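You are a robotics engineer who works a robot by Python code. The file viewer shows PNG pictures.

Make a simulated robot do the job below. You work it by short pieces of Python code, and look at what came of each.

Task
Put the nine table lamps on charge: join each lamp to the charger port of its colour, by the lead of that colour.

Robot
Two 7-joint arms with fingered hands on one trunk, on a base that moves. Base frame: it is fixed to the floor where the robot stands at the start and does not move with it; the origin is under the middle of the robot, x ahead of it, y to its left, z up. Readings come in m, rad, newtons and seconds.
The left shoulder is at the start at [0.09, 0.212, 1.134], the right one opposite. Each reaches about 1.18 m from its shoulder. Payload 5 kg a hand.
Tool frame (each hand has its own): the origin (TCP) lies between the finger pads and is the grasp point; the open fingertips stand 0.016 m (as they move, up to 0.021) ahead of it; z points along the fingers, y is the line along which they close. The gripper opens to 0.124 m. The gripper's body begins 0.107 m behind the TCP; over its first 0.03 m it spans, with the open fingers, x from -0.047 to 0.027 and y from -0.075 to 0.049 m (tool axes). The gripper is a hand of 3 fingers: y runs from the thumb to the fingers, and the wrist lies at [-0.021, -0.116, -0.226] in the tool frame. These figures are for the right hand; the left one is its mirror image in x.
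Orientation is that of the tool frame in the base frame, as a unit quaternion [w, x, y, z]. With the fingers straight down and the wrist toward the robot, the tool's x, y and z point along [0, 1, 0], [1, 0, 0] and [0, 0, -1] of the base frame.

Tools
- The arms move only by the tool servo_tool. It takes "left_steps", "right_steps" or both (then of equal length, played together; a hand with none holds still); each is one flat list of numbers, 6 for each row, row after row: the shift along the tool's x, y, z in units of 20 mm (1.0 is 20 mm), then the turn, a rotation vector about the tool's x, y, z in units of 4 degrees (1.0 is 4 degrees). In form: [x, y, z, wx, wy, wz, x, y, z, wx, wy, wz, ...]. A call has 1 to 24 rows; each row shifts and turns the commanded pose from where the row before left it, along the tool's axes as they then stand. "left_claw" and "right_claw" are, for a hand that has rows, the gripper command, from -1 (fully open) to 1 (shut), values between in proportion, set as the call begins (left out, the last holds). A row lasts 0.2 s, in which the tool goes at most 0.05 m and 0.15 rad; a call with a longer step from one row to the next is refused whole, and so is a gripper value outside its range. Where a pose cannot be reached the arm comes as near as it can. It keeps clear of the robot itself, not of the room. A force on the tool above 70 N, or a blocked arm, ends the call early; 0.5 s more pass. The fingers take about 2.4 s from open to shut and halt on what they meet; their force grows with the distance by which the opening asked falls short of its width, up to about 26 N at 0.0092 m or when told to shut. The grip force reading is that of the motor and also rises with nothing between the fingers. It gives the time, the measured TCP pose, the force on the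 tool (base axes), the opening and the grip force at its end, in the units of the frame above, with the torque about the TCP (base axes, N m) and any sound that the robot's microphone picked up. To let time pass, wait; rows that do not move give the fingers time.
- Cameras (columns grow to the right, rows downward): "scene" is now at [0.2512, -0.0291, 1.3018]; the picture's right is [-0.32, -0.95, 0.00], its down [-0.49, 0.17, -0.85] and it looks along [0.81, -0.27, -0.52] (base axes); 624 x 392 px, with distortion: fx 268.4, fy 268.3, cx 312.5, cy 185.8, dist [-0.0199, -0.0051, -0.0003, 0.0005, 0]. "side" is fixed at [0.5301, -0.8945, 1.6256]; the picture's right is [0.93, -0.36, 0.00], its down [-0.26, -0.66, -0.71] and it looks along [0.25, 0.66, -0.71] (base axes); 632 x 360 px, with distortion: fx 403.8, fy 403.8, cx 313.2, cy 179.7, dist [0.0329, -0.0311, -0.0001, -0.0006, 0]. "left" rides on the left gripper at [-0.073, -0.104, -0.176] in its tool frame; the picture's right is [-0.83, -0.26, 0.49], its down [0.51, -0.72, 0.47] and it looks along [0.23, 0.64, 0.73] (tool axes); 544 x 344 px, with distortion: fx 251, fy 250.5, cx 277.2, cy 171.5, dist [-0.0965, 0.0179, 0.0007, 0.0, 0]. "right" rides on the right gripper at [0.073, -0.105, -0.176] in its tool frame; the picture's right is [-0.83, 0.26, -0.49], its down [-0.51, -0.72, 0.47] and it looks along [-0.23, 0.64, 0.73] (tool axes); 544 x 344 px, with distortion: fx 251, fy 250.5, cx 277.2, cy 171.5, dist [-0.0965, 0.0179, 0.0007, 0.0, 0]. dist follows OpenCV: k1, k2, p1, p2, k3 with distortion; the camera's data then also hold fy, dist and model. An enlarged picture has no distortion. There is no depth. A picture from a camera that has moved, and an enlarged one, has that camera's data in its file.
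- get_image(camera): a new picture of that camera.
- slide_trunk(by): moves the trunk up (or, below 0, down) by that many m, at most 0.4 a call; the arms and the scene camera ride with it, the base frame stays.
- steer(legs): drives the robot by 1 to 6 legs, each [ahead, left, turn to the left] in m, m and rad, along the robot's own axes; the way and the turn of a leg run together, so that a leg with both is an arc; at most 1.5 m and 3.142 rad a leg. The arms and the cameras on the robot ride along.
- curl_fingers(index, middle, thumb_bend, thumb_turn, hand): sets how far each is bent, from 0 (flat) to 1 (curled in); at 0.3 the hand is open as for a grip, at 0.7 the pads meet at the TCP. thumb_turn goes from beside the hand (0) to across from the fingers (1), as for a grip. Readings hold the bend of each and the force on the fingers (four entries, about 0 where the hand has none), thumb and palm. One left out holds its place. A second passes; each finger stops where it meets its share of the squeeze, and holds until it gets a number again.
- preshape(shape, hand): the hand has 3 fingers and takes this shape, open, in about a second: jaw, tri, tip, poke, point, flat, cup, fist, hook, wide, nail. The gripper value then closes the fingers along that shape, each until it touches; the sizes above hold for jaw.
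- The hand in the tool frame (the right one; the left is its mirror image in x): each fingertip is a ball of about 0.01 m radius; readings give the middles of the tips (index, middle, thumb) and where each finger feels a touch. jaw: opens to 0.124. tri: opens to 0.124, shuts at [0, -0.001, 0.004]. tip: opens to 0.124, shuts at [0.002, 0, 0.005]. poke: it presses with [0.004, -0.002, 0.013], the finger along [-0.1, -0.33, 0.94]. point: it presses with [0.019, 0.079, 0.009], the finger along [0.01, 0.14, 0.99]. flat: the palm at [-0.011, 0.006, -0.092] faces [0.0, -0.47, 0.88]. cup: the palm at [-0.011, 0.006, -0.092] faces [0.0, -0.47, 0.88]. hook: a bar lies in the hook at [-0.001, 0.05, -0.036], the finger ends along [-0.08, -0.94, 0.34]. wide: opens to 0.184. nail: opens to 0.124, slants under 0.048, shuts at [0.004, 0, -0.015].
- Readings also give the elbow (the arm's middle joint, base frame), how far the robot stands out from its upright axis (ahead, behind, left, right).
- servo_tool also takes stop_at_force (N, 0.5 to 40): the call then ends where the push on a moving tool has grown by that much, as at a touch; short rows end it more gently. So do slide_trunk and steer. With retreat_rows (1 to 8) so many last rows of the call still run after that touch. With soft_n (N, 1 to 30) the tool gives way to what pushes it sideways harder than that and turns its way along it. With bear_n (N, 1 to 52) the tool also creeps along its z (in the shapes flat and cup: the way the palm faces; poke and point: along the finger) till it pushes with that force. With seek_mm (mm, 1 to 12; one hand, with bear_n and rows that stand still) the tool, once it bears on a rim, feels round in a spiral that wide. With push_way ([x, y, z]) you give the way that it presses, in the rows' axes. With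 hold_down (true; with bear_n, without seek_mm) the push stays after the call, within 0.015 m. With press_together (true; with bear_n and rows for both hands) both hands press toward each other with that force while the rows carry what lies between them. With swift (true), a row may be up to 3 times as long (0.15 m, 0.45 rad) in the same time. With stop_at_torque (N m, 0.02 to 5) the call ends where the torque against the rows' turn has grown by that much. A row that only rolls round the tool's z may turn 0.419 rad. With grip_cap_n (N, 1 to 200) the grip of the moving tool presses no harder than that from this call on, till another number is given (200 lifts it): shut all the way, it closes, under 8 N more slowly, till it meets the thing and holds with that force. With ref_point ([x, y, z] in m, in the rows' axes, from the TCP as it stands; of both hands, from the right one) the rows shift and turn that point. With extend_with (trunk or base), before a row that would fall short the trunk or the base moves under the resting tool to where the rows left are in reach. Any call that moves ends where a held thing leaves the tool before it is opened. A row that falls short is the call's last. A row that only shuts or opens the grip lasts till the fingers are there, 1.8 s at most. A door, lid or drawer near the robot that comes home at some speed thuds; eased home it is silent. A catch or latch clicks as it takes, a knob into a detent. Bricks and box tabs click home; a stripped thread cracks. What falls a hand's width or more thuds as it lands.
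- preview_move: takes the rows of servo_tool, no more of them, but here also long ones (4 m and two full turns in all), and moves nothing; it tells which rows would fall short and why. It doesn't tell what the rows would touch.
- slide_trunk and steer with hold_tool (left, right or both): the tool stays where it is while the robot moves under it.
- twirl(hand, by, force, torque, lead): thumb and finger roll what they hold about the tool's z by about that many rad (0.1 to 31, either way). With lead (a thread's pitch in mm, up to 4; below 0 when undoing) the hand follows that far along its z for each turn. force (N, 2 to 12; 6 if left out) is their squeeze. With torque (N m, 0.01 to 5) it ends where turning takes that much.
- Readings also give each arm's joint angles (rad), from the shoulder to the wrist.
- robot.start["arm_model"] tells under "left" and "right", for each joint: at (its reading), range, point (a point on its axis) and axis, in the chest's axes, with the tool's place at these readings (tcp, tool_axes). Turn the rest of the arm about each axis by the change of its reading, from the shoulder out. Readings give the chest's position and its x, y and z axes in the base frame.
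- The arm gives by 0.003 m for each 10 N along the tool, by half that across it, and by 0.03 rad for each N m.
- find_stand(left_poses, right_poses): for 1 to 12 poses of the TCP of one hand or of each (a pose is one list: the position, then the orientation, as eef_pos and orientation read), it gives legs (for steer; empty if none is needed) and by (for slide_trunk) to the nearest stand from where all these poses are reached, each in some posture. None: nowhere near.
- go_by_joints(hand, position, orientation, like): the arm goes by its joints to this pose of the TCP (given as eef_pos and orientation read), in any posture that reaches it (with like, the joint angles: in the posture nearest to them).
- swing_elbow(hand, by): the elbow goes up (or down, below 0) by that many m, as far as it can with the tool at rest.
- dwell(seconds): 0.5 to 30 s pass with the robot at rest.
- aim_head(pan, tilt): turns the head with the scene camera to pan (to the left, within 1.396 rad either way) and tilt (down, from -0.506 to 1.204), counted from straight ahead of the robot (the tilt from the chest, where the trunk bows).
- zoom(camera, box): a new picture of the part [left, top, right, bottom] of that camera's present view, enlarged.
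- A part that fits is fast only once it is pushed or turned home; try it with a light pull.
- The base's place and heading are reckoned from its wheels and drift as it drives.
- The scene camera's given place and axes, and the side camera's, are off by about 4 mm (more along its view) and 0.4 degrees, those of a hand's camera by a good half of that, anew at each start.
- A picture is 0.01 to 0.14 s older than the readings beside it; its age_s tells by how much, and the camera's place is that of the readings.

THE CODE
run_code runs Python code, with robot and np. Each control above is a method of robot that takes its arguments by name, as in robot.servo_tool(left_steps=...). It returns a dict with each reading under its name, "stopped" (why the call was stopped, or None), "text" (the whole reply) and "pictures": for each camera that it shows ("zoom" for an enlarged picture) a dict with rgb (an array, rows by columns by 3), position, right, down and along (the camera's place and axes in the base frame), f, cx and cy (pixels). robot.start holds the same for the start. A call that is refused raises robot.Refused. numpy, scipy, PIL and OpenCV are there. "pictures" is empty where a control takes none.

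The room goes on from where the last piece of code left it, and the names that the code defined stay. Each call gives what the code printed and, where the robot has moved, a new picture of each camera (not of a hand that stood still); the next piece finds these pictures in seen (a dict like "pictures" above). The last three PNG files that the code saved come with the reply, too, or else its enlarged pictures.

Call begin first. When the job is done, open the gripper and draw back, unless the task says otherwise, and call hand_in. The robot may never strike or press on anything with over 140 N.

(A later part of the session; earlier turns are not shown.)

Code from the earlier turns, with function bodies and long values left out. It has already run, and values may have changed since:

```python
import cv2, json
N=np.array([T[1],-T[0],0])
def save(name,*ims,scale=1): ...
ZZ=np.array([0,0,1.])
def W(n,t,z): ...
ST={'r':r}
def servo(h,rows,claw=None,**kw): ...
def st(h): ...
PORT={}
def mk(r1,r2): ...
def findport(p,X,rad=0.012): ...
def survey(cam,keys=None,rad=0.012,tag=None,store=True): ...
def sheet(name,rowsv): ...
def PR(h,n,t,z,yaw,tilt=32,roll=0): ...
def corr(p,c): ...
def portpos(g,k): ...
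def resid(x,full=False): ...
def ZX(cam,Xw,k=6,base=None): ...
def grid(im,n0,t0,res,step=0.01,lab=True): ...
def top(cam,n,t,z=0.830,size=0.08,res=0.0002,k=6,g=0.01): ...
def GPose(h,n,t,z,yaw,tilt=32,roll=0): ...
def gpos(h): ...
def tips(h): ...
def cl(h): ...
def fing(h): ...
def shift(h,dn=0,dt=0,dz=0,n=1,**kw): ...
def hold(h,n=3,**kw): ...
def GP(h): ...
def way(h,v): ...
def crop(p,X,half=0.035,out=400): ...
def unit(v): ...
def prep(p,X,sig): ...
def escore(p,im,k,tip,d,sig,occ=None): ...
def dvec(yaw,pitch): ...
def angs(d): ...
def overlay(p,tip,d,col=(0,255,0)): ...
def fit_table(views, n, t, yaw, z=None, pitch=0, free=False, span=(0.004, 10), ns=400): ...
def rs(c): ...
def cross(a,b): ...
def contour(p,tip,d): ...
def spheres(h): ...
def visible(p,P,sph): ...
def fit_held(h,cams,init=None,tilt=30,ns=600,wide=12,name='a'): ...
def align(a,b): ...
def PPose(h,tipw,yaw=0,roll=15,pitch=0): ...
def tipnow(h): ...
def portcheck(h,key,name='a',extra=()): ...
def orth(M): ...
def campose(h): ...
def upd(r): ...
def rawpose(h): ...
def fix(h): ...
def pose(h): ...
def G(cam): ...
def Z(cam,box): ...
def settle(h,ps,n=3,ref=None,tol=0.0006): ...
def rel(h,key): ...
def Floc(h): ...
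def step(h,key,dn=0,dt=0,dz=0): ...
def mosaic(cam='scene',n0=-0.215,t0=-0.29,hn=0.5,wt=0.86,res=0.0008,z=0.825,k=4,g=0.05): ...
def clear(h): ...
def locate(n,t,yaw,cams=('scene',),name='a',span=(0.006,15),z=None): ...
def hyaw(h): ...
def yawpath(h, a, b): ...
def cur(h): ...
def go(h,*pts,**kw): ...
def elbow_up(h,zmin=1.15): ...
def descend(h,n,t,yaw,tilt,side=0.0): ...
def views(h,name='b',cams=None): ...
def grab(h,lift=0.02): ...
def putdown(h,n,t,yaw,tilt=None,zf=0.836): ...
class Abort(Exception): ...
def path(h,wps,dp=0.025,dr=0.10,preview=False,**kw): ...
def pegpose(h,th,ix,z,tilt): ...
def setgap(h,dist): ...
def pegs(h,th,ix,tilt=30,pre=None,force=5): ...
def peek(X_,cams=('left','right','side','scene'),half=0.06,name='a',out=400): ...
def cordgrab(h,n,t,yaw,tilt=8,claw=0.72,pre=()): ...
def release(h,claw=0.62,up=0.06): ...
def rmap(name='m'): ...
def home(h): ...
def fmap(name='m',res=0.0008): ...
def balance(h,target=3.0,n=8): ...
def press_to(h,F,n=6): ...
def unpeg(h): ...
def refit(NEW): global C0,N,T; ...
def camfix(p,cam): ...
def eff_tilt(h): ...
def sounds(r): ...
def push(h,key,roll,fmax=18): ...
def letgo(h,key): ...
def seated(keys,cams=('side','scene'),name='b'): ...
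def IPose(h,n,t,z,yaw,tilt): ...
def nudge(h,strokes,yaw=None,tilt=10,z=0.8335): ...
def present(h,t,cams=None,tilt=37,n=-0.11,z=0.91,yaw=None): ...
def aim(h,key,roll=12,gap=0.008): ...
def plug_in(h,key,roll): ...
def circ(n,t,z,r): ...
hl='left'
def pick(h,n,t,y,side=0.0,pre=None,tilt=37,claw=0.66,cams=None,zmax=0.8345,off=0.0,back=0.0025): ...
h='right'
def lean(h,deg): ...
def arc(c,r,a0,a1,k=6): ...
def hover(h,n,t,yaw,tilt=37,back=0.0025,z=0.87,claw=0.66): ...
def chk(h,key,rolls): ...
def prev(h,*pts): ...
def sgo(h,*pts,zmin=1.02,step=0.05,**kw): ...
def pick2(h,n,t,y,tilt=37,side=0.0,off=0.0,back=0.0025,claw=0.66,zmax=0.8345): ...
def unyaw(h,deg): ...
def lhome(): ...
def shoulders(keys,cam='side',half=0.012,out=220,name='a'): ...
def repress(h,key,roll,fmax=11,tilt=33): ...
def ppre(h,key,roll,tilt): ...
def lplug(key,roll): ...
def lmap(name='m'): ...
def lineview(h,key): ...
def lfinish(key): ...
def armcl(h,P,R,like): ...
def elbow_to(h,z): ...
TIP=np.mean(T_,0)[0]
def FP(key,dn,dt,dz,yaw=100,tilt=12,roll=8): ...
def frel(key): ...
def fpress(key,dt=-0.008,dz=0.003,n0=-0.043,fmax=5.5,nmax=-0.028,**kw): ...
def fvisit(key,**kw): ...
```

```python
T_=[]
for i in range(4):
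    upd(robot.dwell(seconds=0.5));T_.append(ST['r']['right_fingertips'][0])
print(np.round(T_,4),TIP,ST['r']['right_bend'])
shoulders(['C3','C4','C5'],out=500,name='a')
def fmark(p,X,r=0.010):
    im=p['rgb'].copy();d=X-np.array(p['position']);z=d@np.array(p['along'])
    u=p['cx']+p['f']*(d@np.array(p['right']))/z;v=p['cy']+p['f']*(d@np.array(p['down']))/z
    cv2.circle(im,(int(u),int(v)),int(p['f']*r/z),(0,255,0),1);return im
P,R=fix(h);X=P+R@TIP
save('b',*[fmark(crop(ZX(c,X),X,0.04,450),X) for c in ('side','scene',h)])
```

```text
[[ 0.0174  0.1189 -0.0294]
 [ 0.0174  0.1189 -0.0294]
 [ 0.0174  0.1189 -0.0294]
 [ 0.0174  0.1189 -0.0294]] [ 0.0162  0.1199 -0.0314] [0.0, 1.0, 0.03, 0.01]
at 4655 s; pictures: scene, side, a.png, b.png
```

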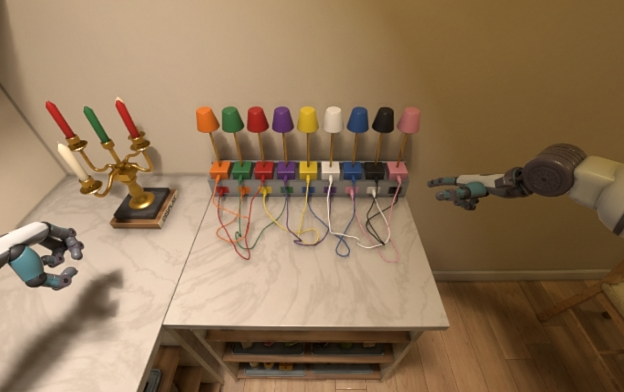

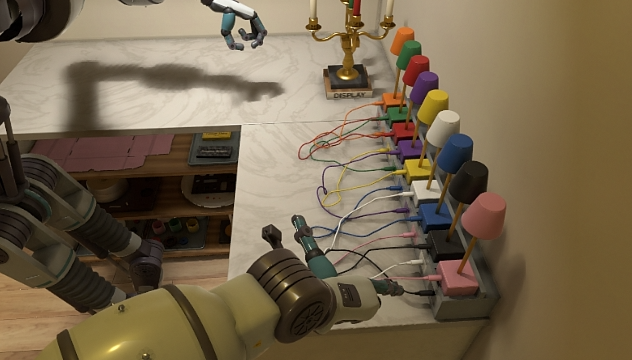

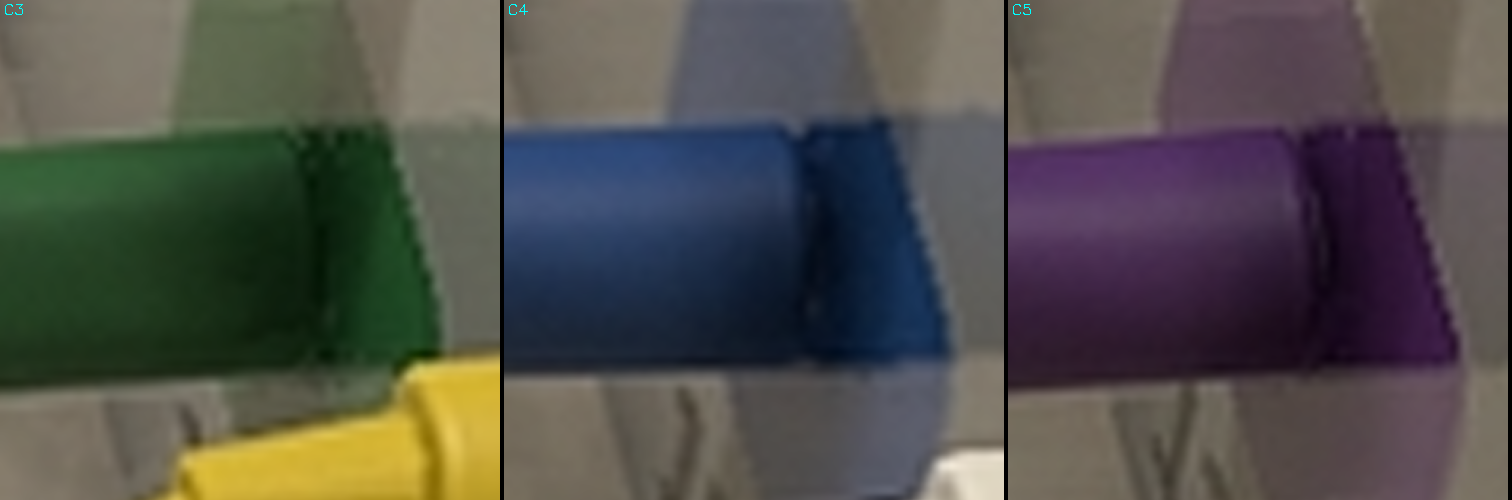

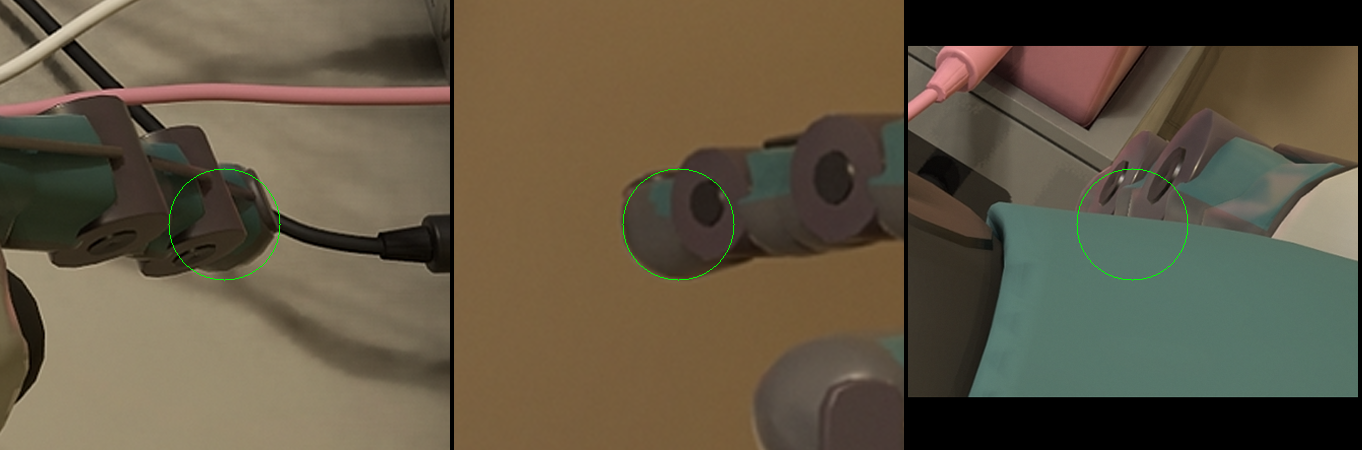

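```python
def fpress(key,dt=-0.009,dz=0.0005,n0=-0.041,fmax=4.0,nmax=-0.0275,**kw):
    path(h,[FP(key,n0,-0.021,dz,**kw)],dp=0.003,stop_at_force=3)
    ps=FP(key,n0,dt,dz,**kw);path(h,[ps],dp=0.002,stop_at_force=3);settle(h,ps,n=2,ref=TIP)
    hold(h,3);F0=Floc(h);log=['start %s F%s'%(frel(key),F0)];pk=0
    for i in range(30):
        F=Floc(h)-F0;stp=0.0012 if F[0]>-1.0 and frel(key)[0]<-35.5 else 0.0006
        P,R=pose(h);r=servo(h,[np.r_[R.T@(stp*N)/0.02,0,0,0]]+[[0]*6]*4);F=Floc(h)-F0;e=frel(key);pk=max(pk,-F[0])
        log.append('%s F%s ff%.1f %s'%(e,F.round(1),ST['r']['right_finger forces'][0],sounds(r)))
        if F[0]<-fmax or np.hypot(F[1],F[2])>4 or e[0]>nmax*1000 or (pk>2.5 and -F[0]<pk-2):break
    print('\n'.join(log))
    ims=peek(PORT[key]-0.022*N,cams=('side','scene'),half=0.035,name=None,out=400)
    P,R=pose(h);servo(h,[np.r_[R.T@(W(0,-0.002,0)-W(0,0,0))/0.02,0,0,0]]*6,stop_at_force=4)
    path(h,[FP(key,-0.046,-0.024,0.010,**kw)],dp=0.003,stop_at_force=4);print(frel(key),Floc(h))
    X_=PORT[key]-0.002*N;ims.append(crop(ZX('side',X_),X_,0.012,500)['rgb'][50:450]);save('b',*ims)
fvisit('C5')
```

```text
every row is in reach
[-77.9 -37.8 107.5] {'table': 0.262, 'lamps': 0.192, 'candles': 0.556, 'shelf': 0.918}
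[-46.9 -19.6   9.8] [ 0.5  0.5 -0.3]
start [-40.1  -7.9  -0. ] F[-0.3 -0.2 -0.1]
[-39.3  -8.7   0.7] F[0.1 0.2 0.2] ff0.1 []
[-38.2  -9.8  -0.1] F[ 0.   0.2 -0.1] ff0.1 []
[-37.7  -9.2  -0.4] F[ 0.  -0.4  0.7] ff0.2 []
[-36.1  -8.9  -0.2] F[-0.6 -0.5  0.3] ff0.8 []
[-35. -10.  -1.] F[ 0.  -0.5 -0.2] ff1.9 []
[-35.  -10.1  -1.6] F[-0.6 -0.3 -0.2] ff3.0 []
[-34.7  -9.3  -1.4] F[-1.  -0.4 -0.1] ff4.8 []
[-33.9  -8.8  -1. ] F[-0.4 -0.3 -0.2] ff3.8 []
[-32.8  -8.7  -0.2] F[-3.1 -0.4 -0.4] ff4.6 []
[-33.4  -9.7  -1.9] F[-2.3 -0.4 -0.2] ff5.5 []
[-32.3  -8.9  -1.4] F[-2.5 -0.6 -0.4] ff5.4 []
[-31.9  -8.7  -1.1] F[-4.1 -1.  -0.5] ff5.5 []
[-45.1 -24.4  11.3] [ 0.2 -0.9  0.3]
[-79.8 -36.4 109. ] [-0.3  0.3 -0.1]
at 4703 s; pictures: scene, right, side, b.png
```

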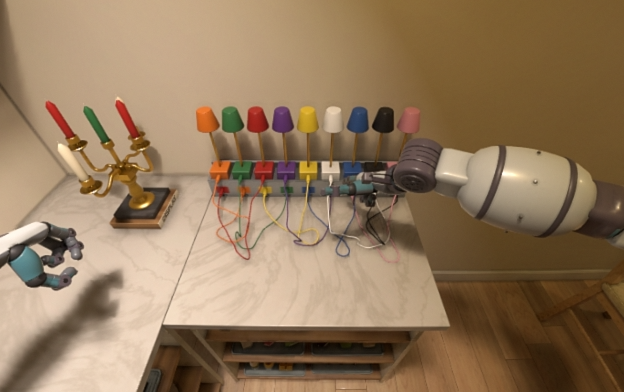

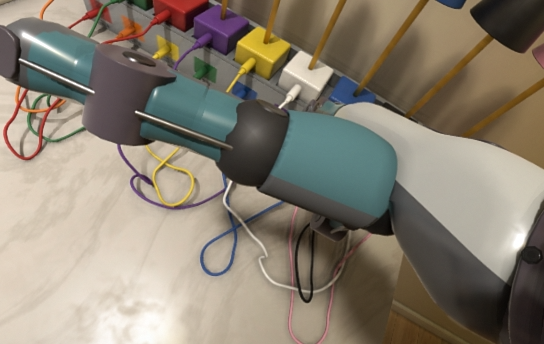

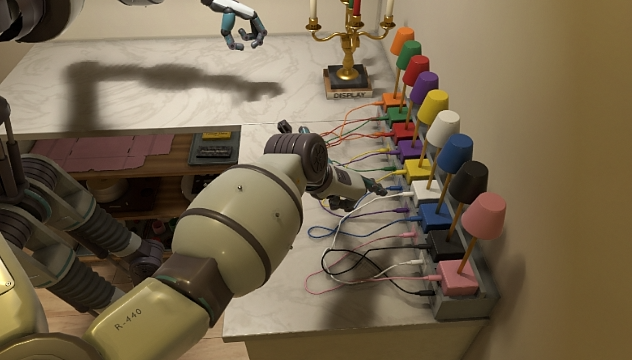

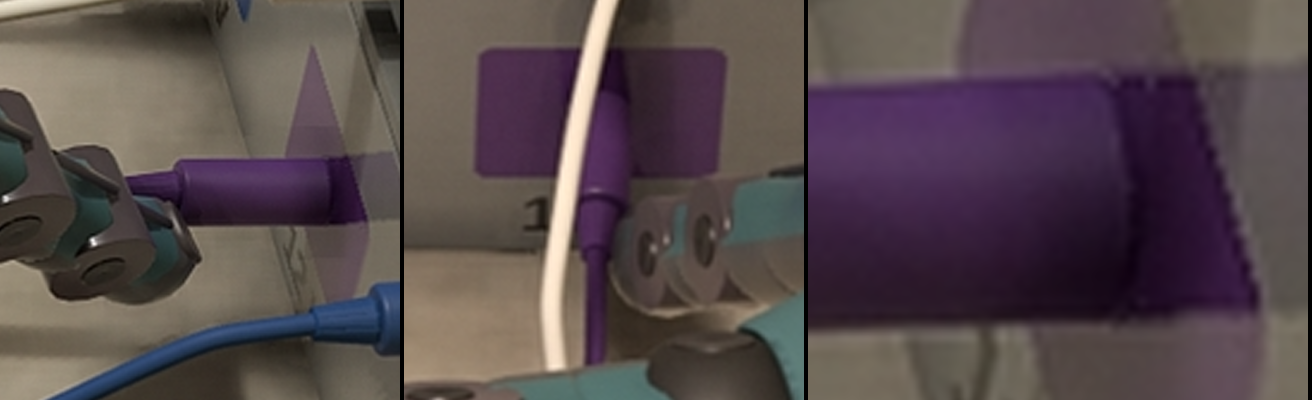

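```python
fvisit('C4')
```

```text
every row is in reach
[-80.4 -34.  110.8] {'table': 0.263, 'lamps': 0.196, 'candles': 0.481, 'shelf': 0.843}
[-46.6 -22.7  10.2] [ 0.3  0.7 -0.7]
start [-40.5 -10.4  -0.3] F[0.3 0.1 0.3]
[-39.5  -9.8  -0.4] F[ 0.1 -0.1 -0.4] ff0.1 []
[-37.7 -10.6  -0.5] F[-0.4  0.  -0.4] ff0.0 []
[-36.5 -10.7  -0. ] F[ 0.   0.  -0.3] ff0.1 []
[-36.1  -9.8  -0.3] F[-0.4  0.4 -0.3] ff0.1 []
[-33.7  -9.8   0.2] F[-1.6 -0.7 -0.4] ff0.0 []
[-33.4  -9.9   0.1] F[-2.6 -1.1 -0.6] ff0.0 []
[-34.1  -9.5  -0.2] F[-4.5 -1.1 -0.5] ff3.5 []
[-44.5 -24.5   8.5] [ 0.2  0.2 -0.2]
[-81.6 -36.9 112.7] [ 1.2 -0.4  0.6]
at 4735 s; pictures: scene, right, side, b.png
```

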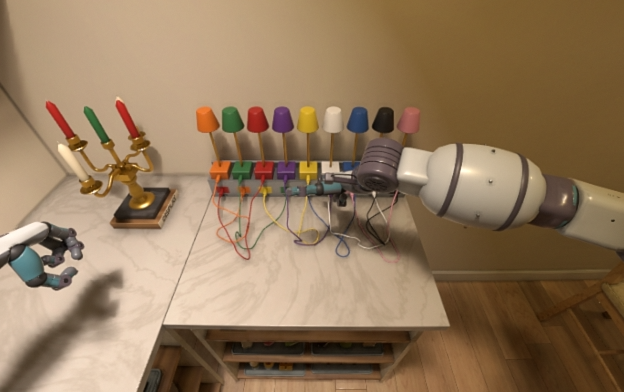

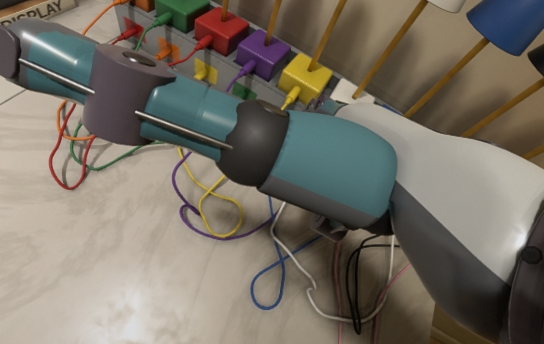

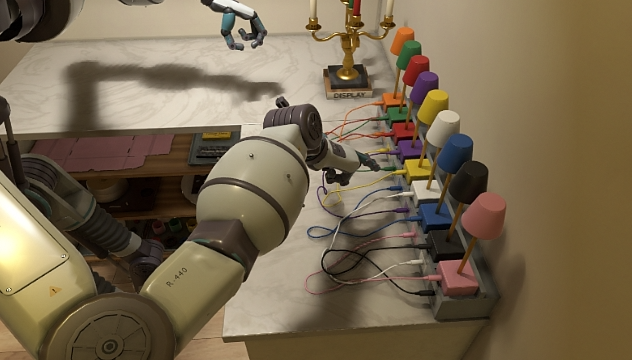

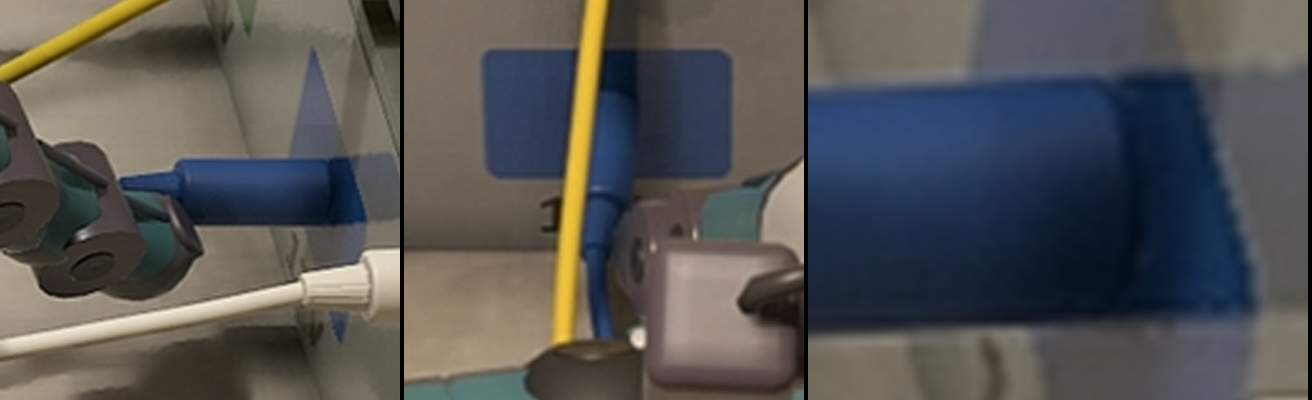

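```python
path(h,[FP('C4',-0.12,-0.05,0.15),FP('C8',-0.14,-0.12,0.16)],dp=0.015,stop_at_force=6)
go(h,(-0.30,-0.80,1.06,70,15,0));st(h)
upd(robot.preshape(shape='jaw',hand=h));hold(h,8,claw=-1)
upd(robot.preshape(shape='jaw',hand=hl));hold(hl,8,claw=-1)
st(h);st(hl);print(cl(h),cl(hl))
upd(robot.dwell(seconds=5));print(sounds(ST['r']))
shoulders(['L%d'%i for i in range(9)],out=200,name='a')
shoulders(['C%d'%i for i in range(9)],out=200,name='b')
ims=[]
for k in ('C1','C4','C7'):
    X_=PORT[k]-0.02*N+0.03*ZZ;ims.append(crop(ZX('scene',X_),X_,0.125,600)['rgb'])
save('c',*ims)
```

```text
right tcp [-0.299  -0.8016  1.0442] q [ 1.38  1.74 -1.34  2.21  1.02 -0.77  1.17] elb [-0.83 -1.    1.36] F [0.0, -0.2, -0.1] open 0.2063 ff 0.1 chest z 1.3397
right tcp [-0.2993 -0.8012  1.0446] q [ 1.38  1.74 -1.33  2.2   1.02 -0.77  1.17] elb [-0.83 -1.01  1.36] F [-0.7, 0.8, -0.2] open 0.1174 ff 0.0 chest z 1.3396
left tcp [-0.3988  0.1697  1.0148] q [-0.62  1.    0.85  2.33  1.07 -1.01  0.78] elb [-0.97  0.31  1.17] F [-0.4, -0.1, -0.3] open 0.1217 ff 0.2 chest z 1.3396
{'table': 0.342, 'lamps': 0.39, 'candles': 0.894, 'shelf': 1.069} {'table': 0.279, 'lamps': 0.482, 'candles': 0.261, 'shelf': 0.261}
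[]
at 4766 s; pictures: scene, right, left, side, a.png, b.png, c.png
```

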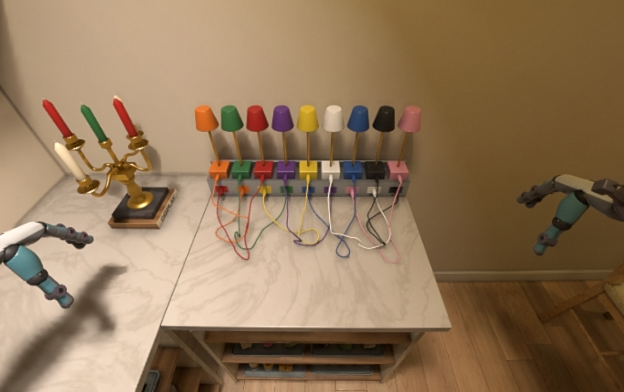

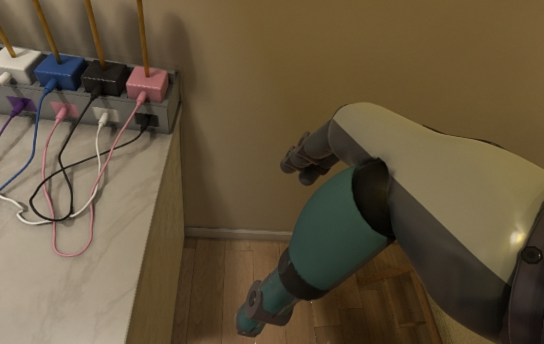

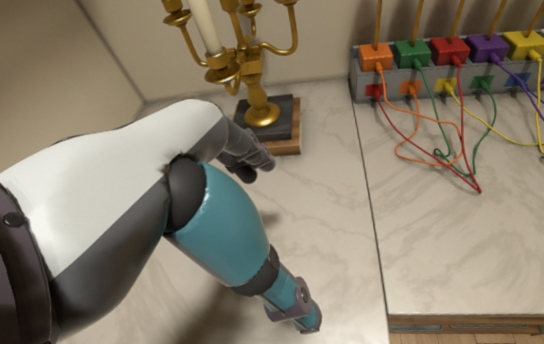

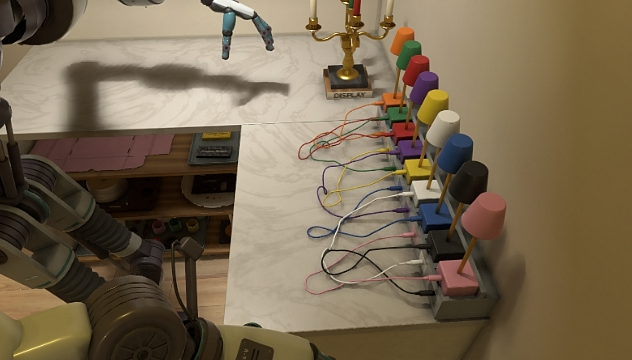

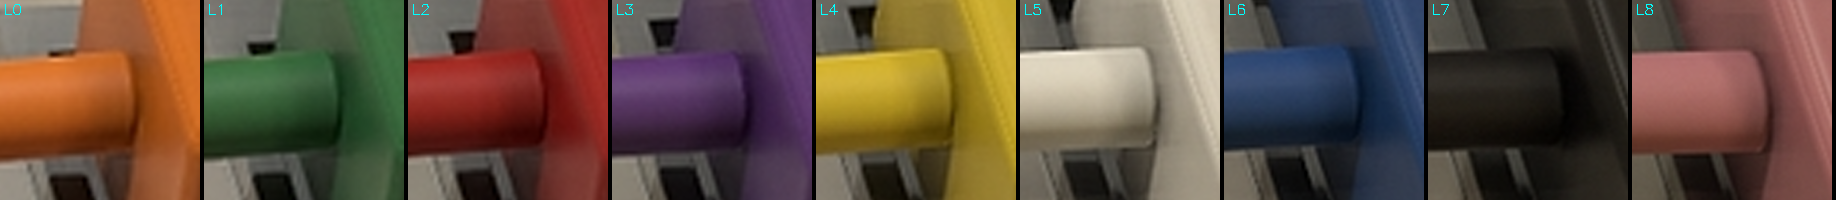

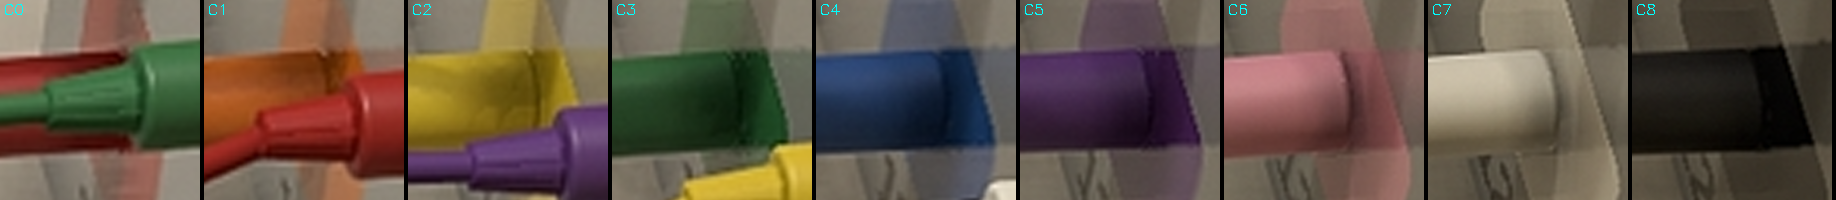

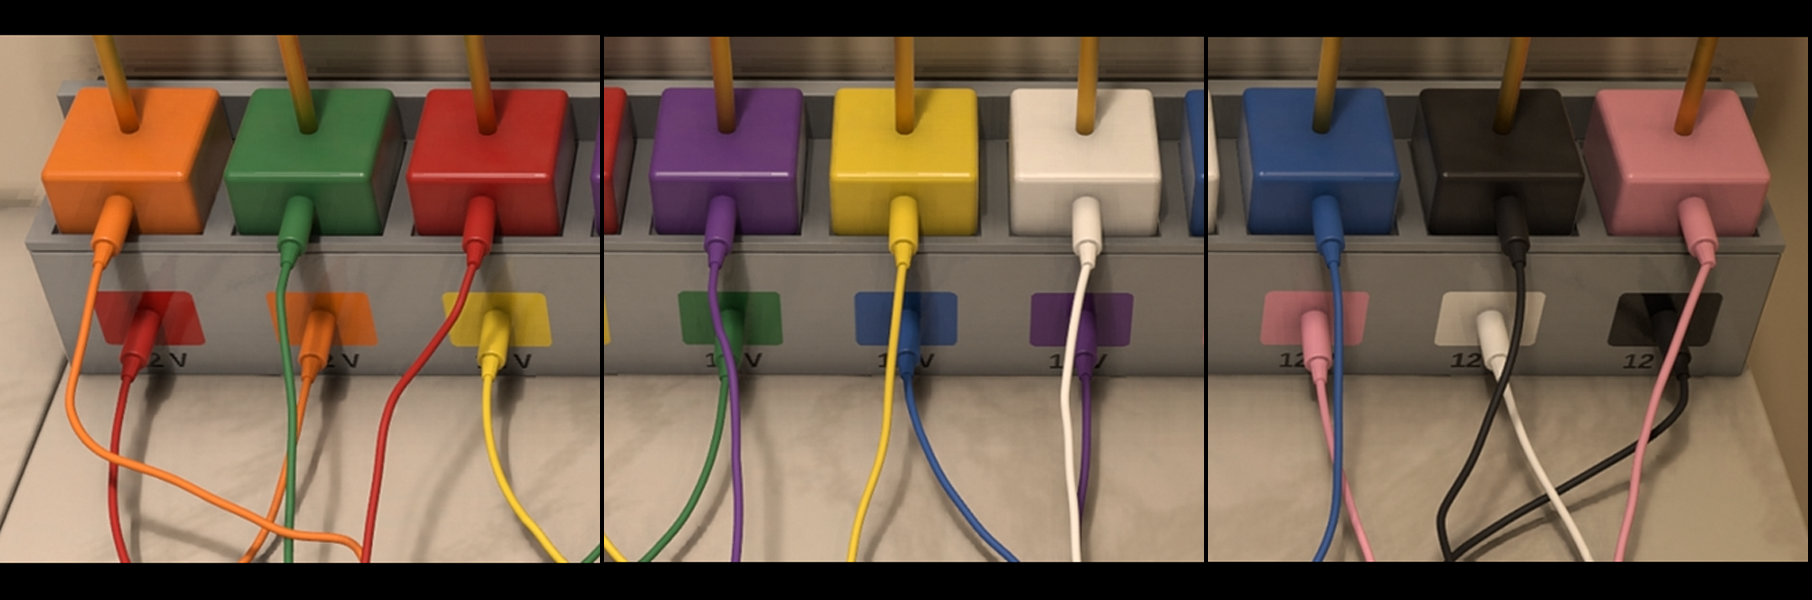

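```python
a=np.array(robot.start['pictures']['side']['rgb']);b=np.array(robot.get_image(camera='side')['pictures']['side']['rgb'])
d=cv2.GaussianBlur(np.abs(a.astype(int)-b.astype(int)).max(2).astype(np.float32),(3,3),0)
dd=np.repeat(np.clip(d*4,0,255).astype(np.uint8)[...,None],3,2)
save('a',a,b,dd)
```

```text
at 4768 s; pictures: a.png
```

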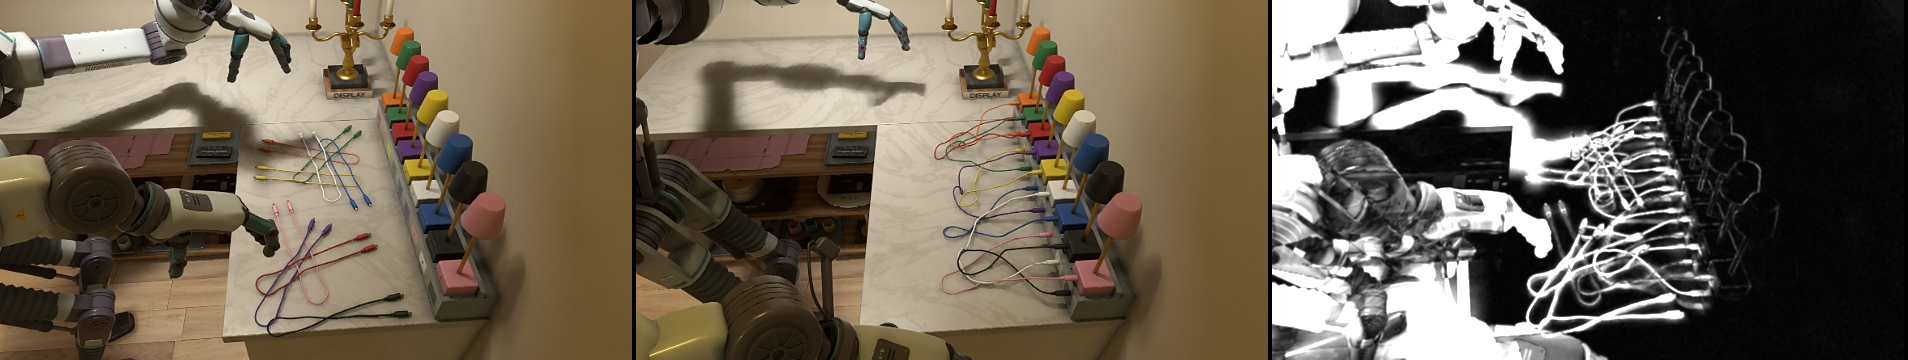

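Request:
hand_in()

```text
Handed in.
```

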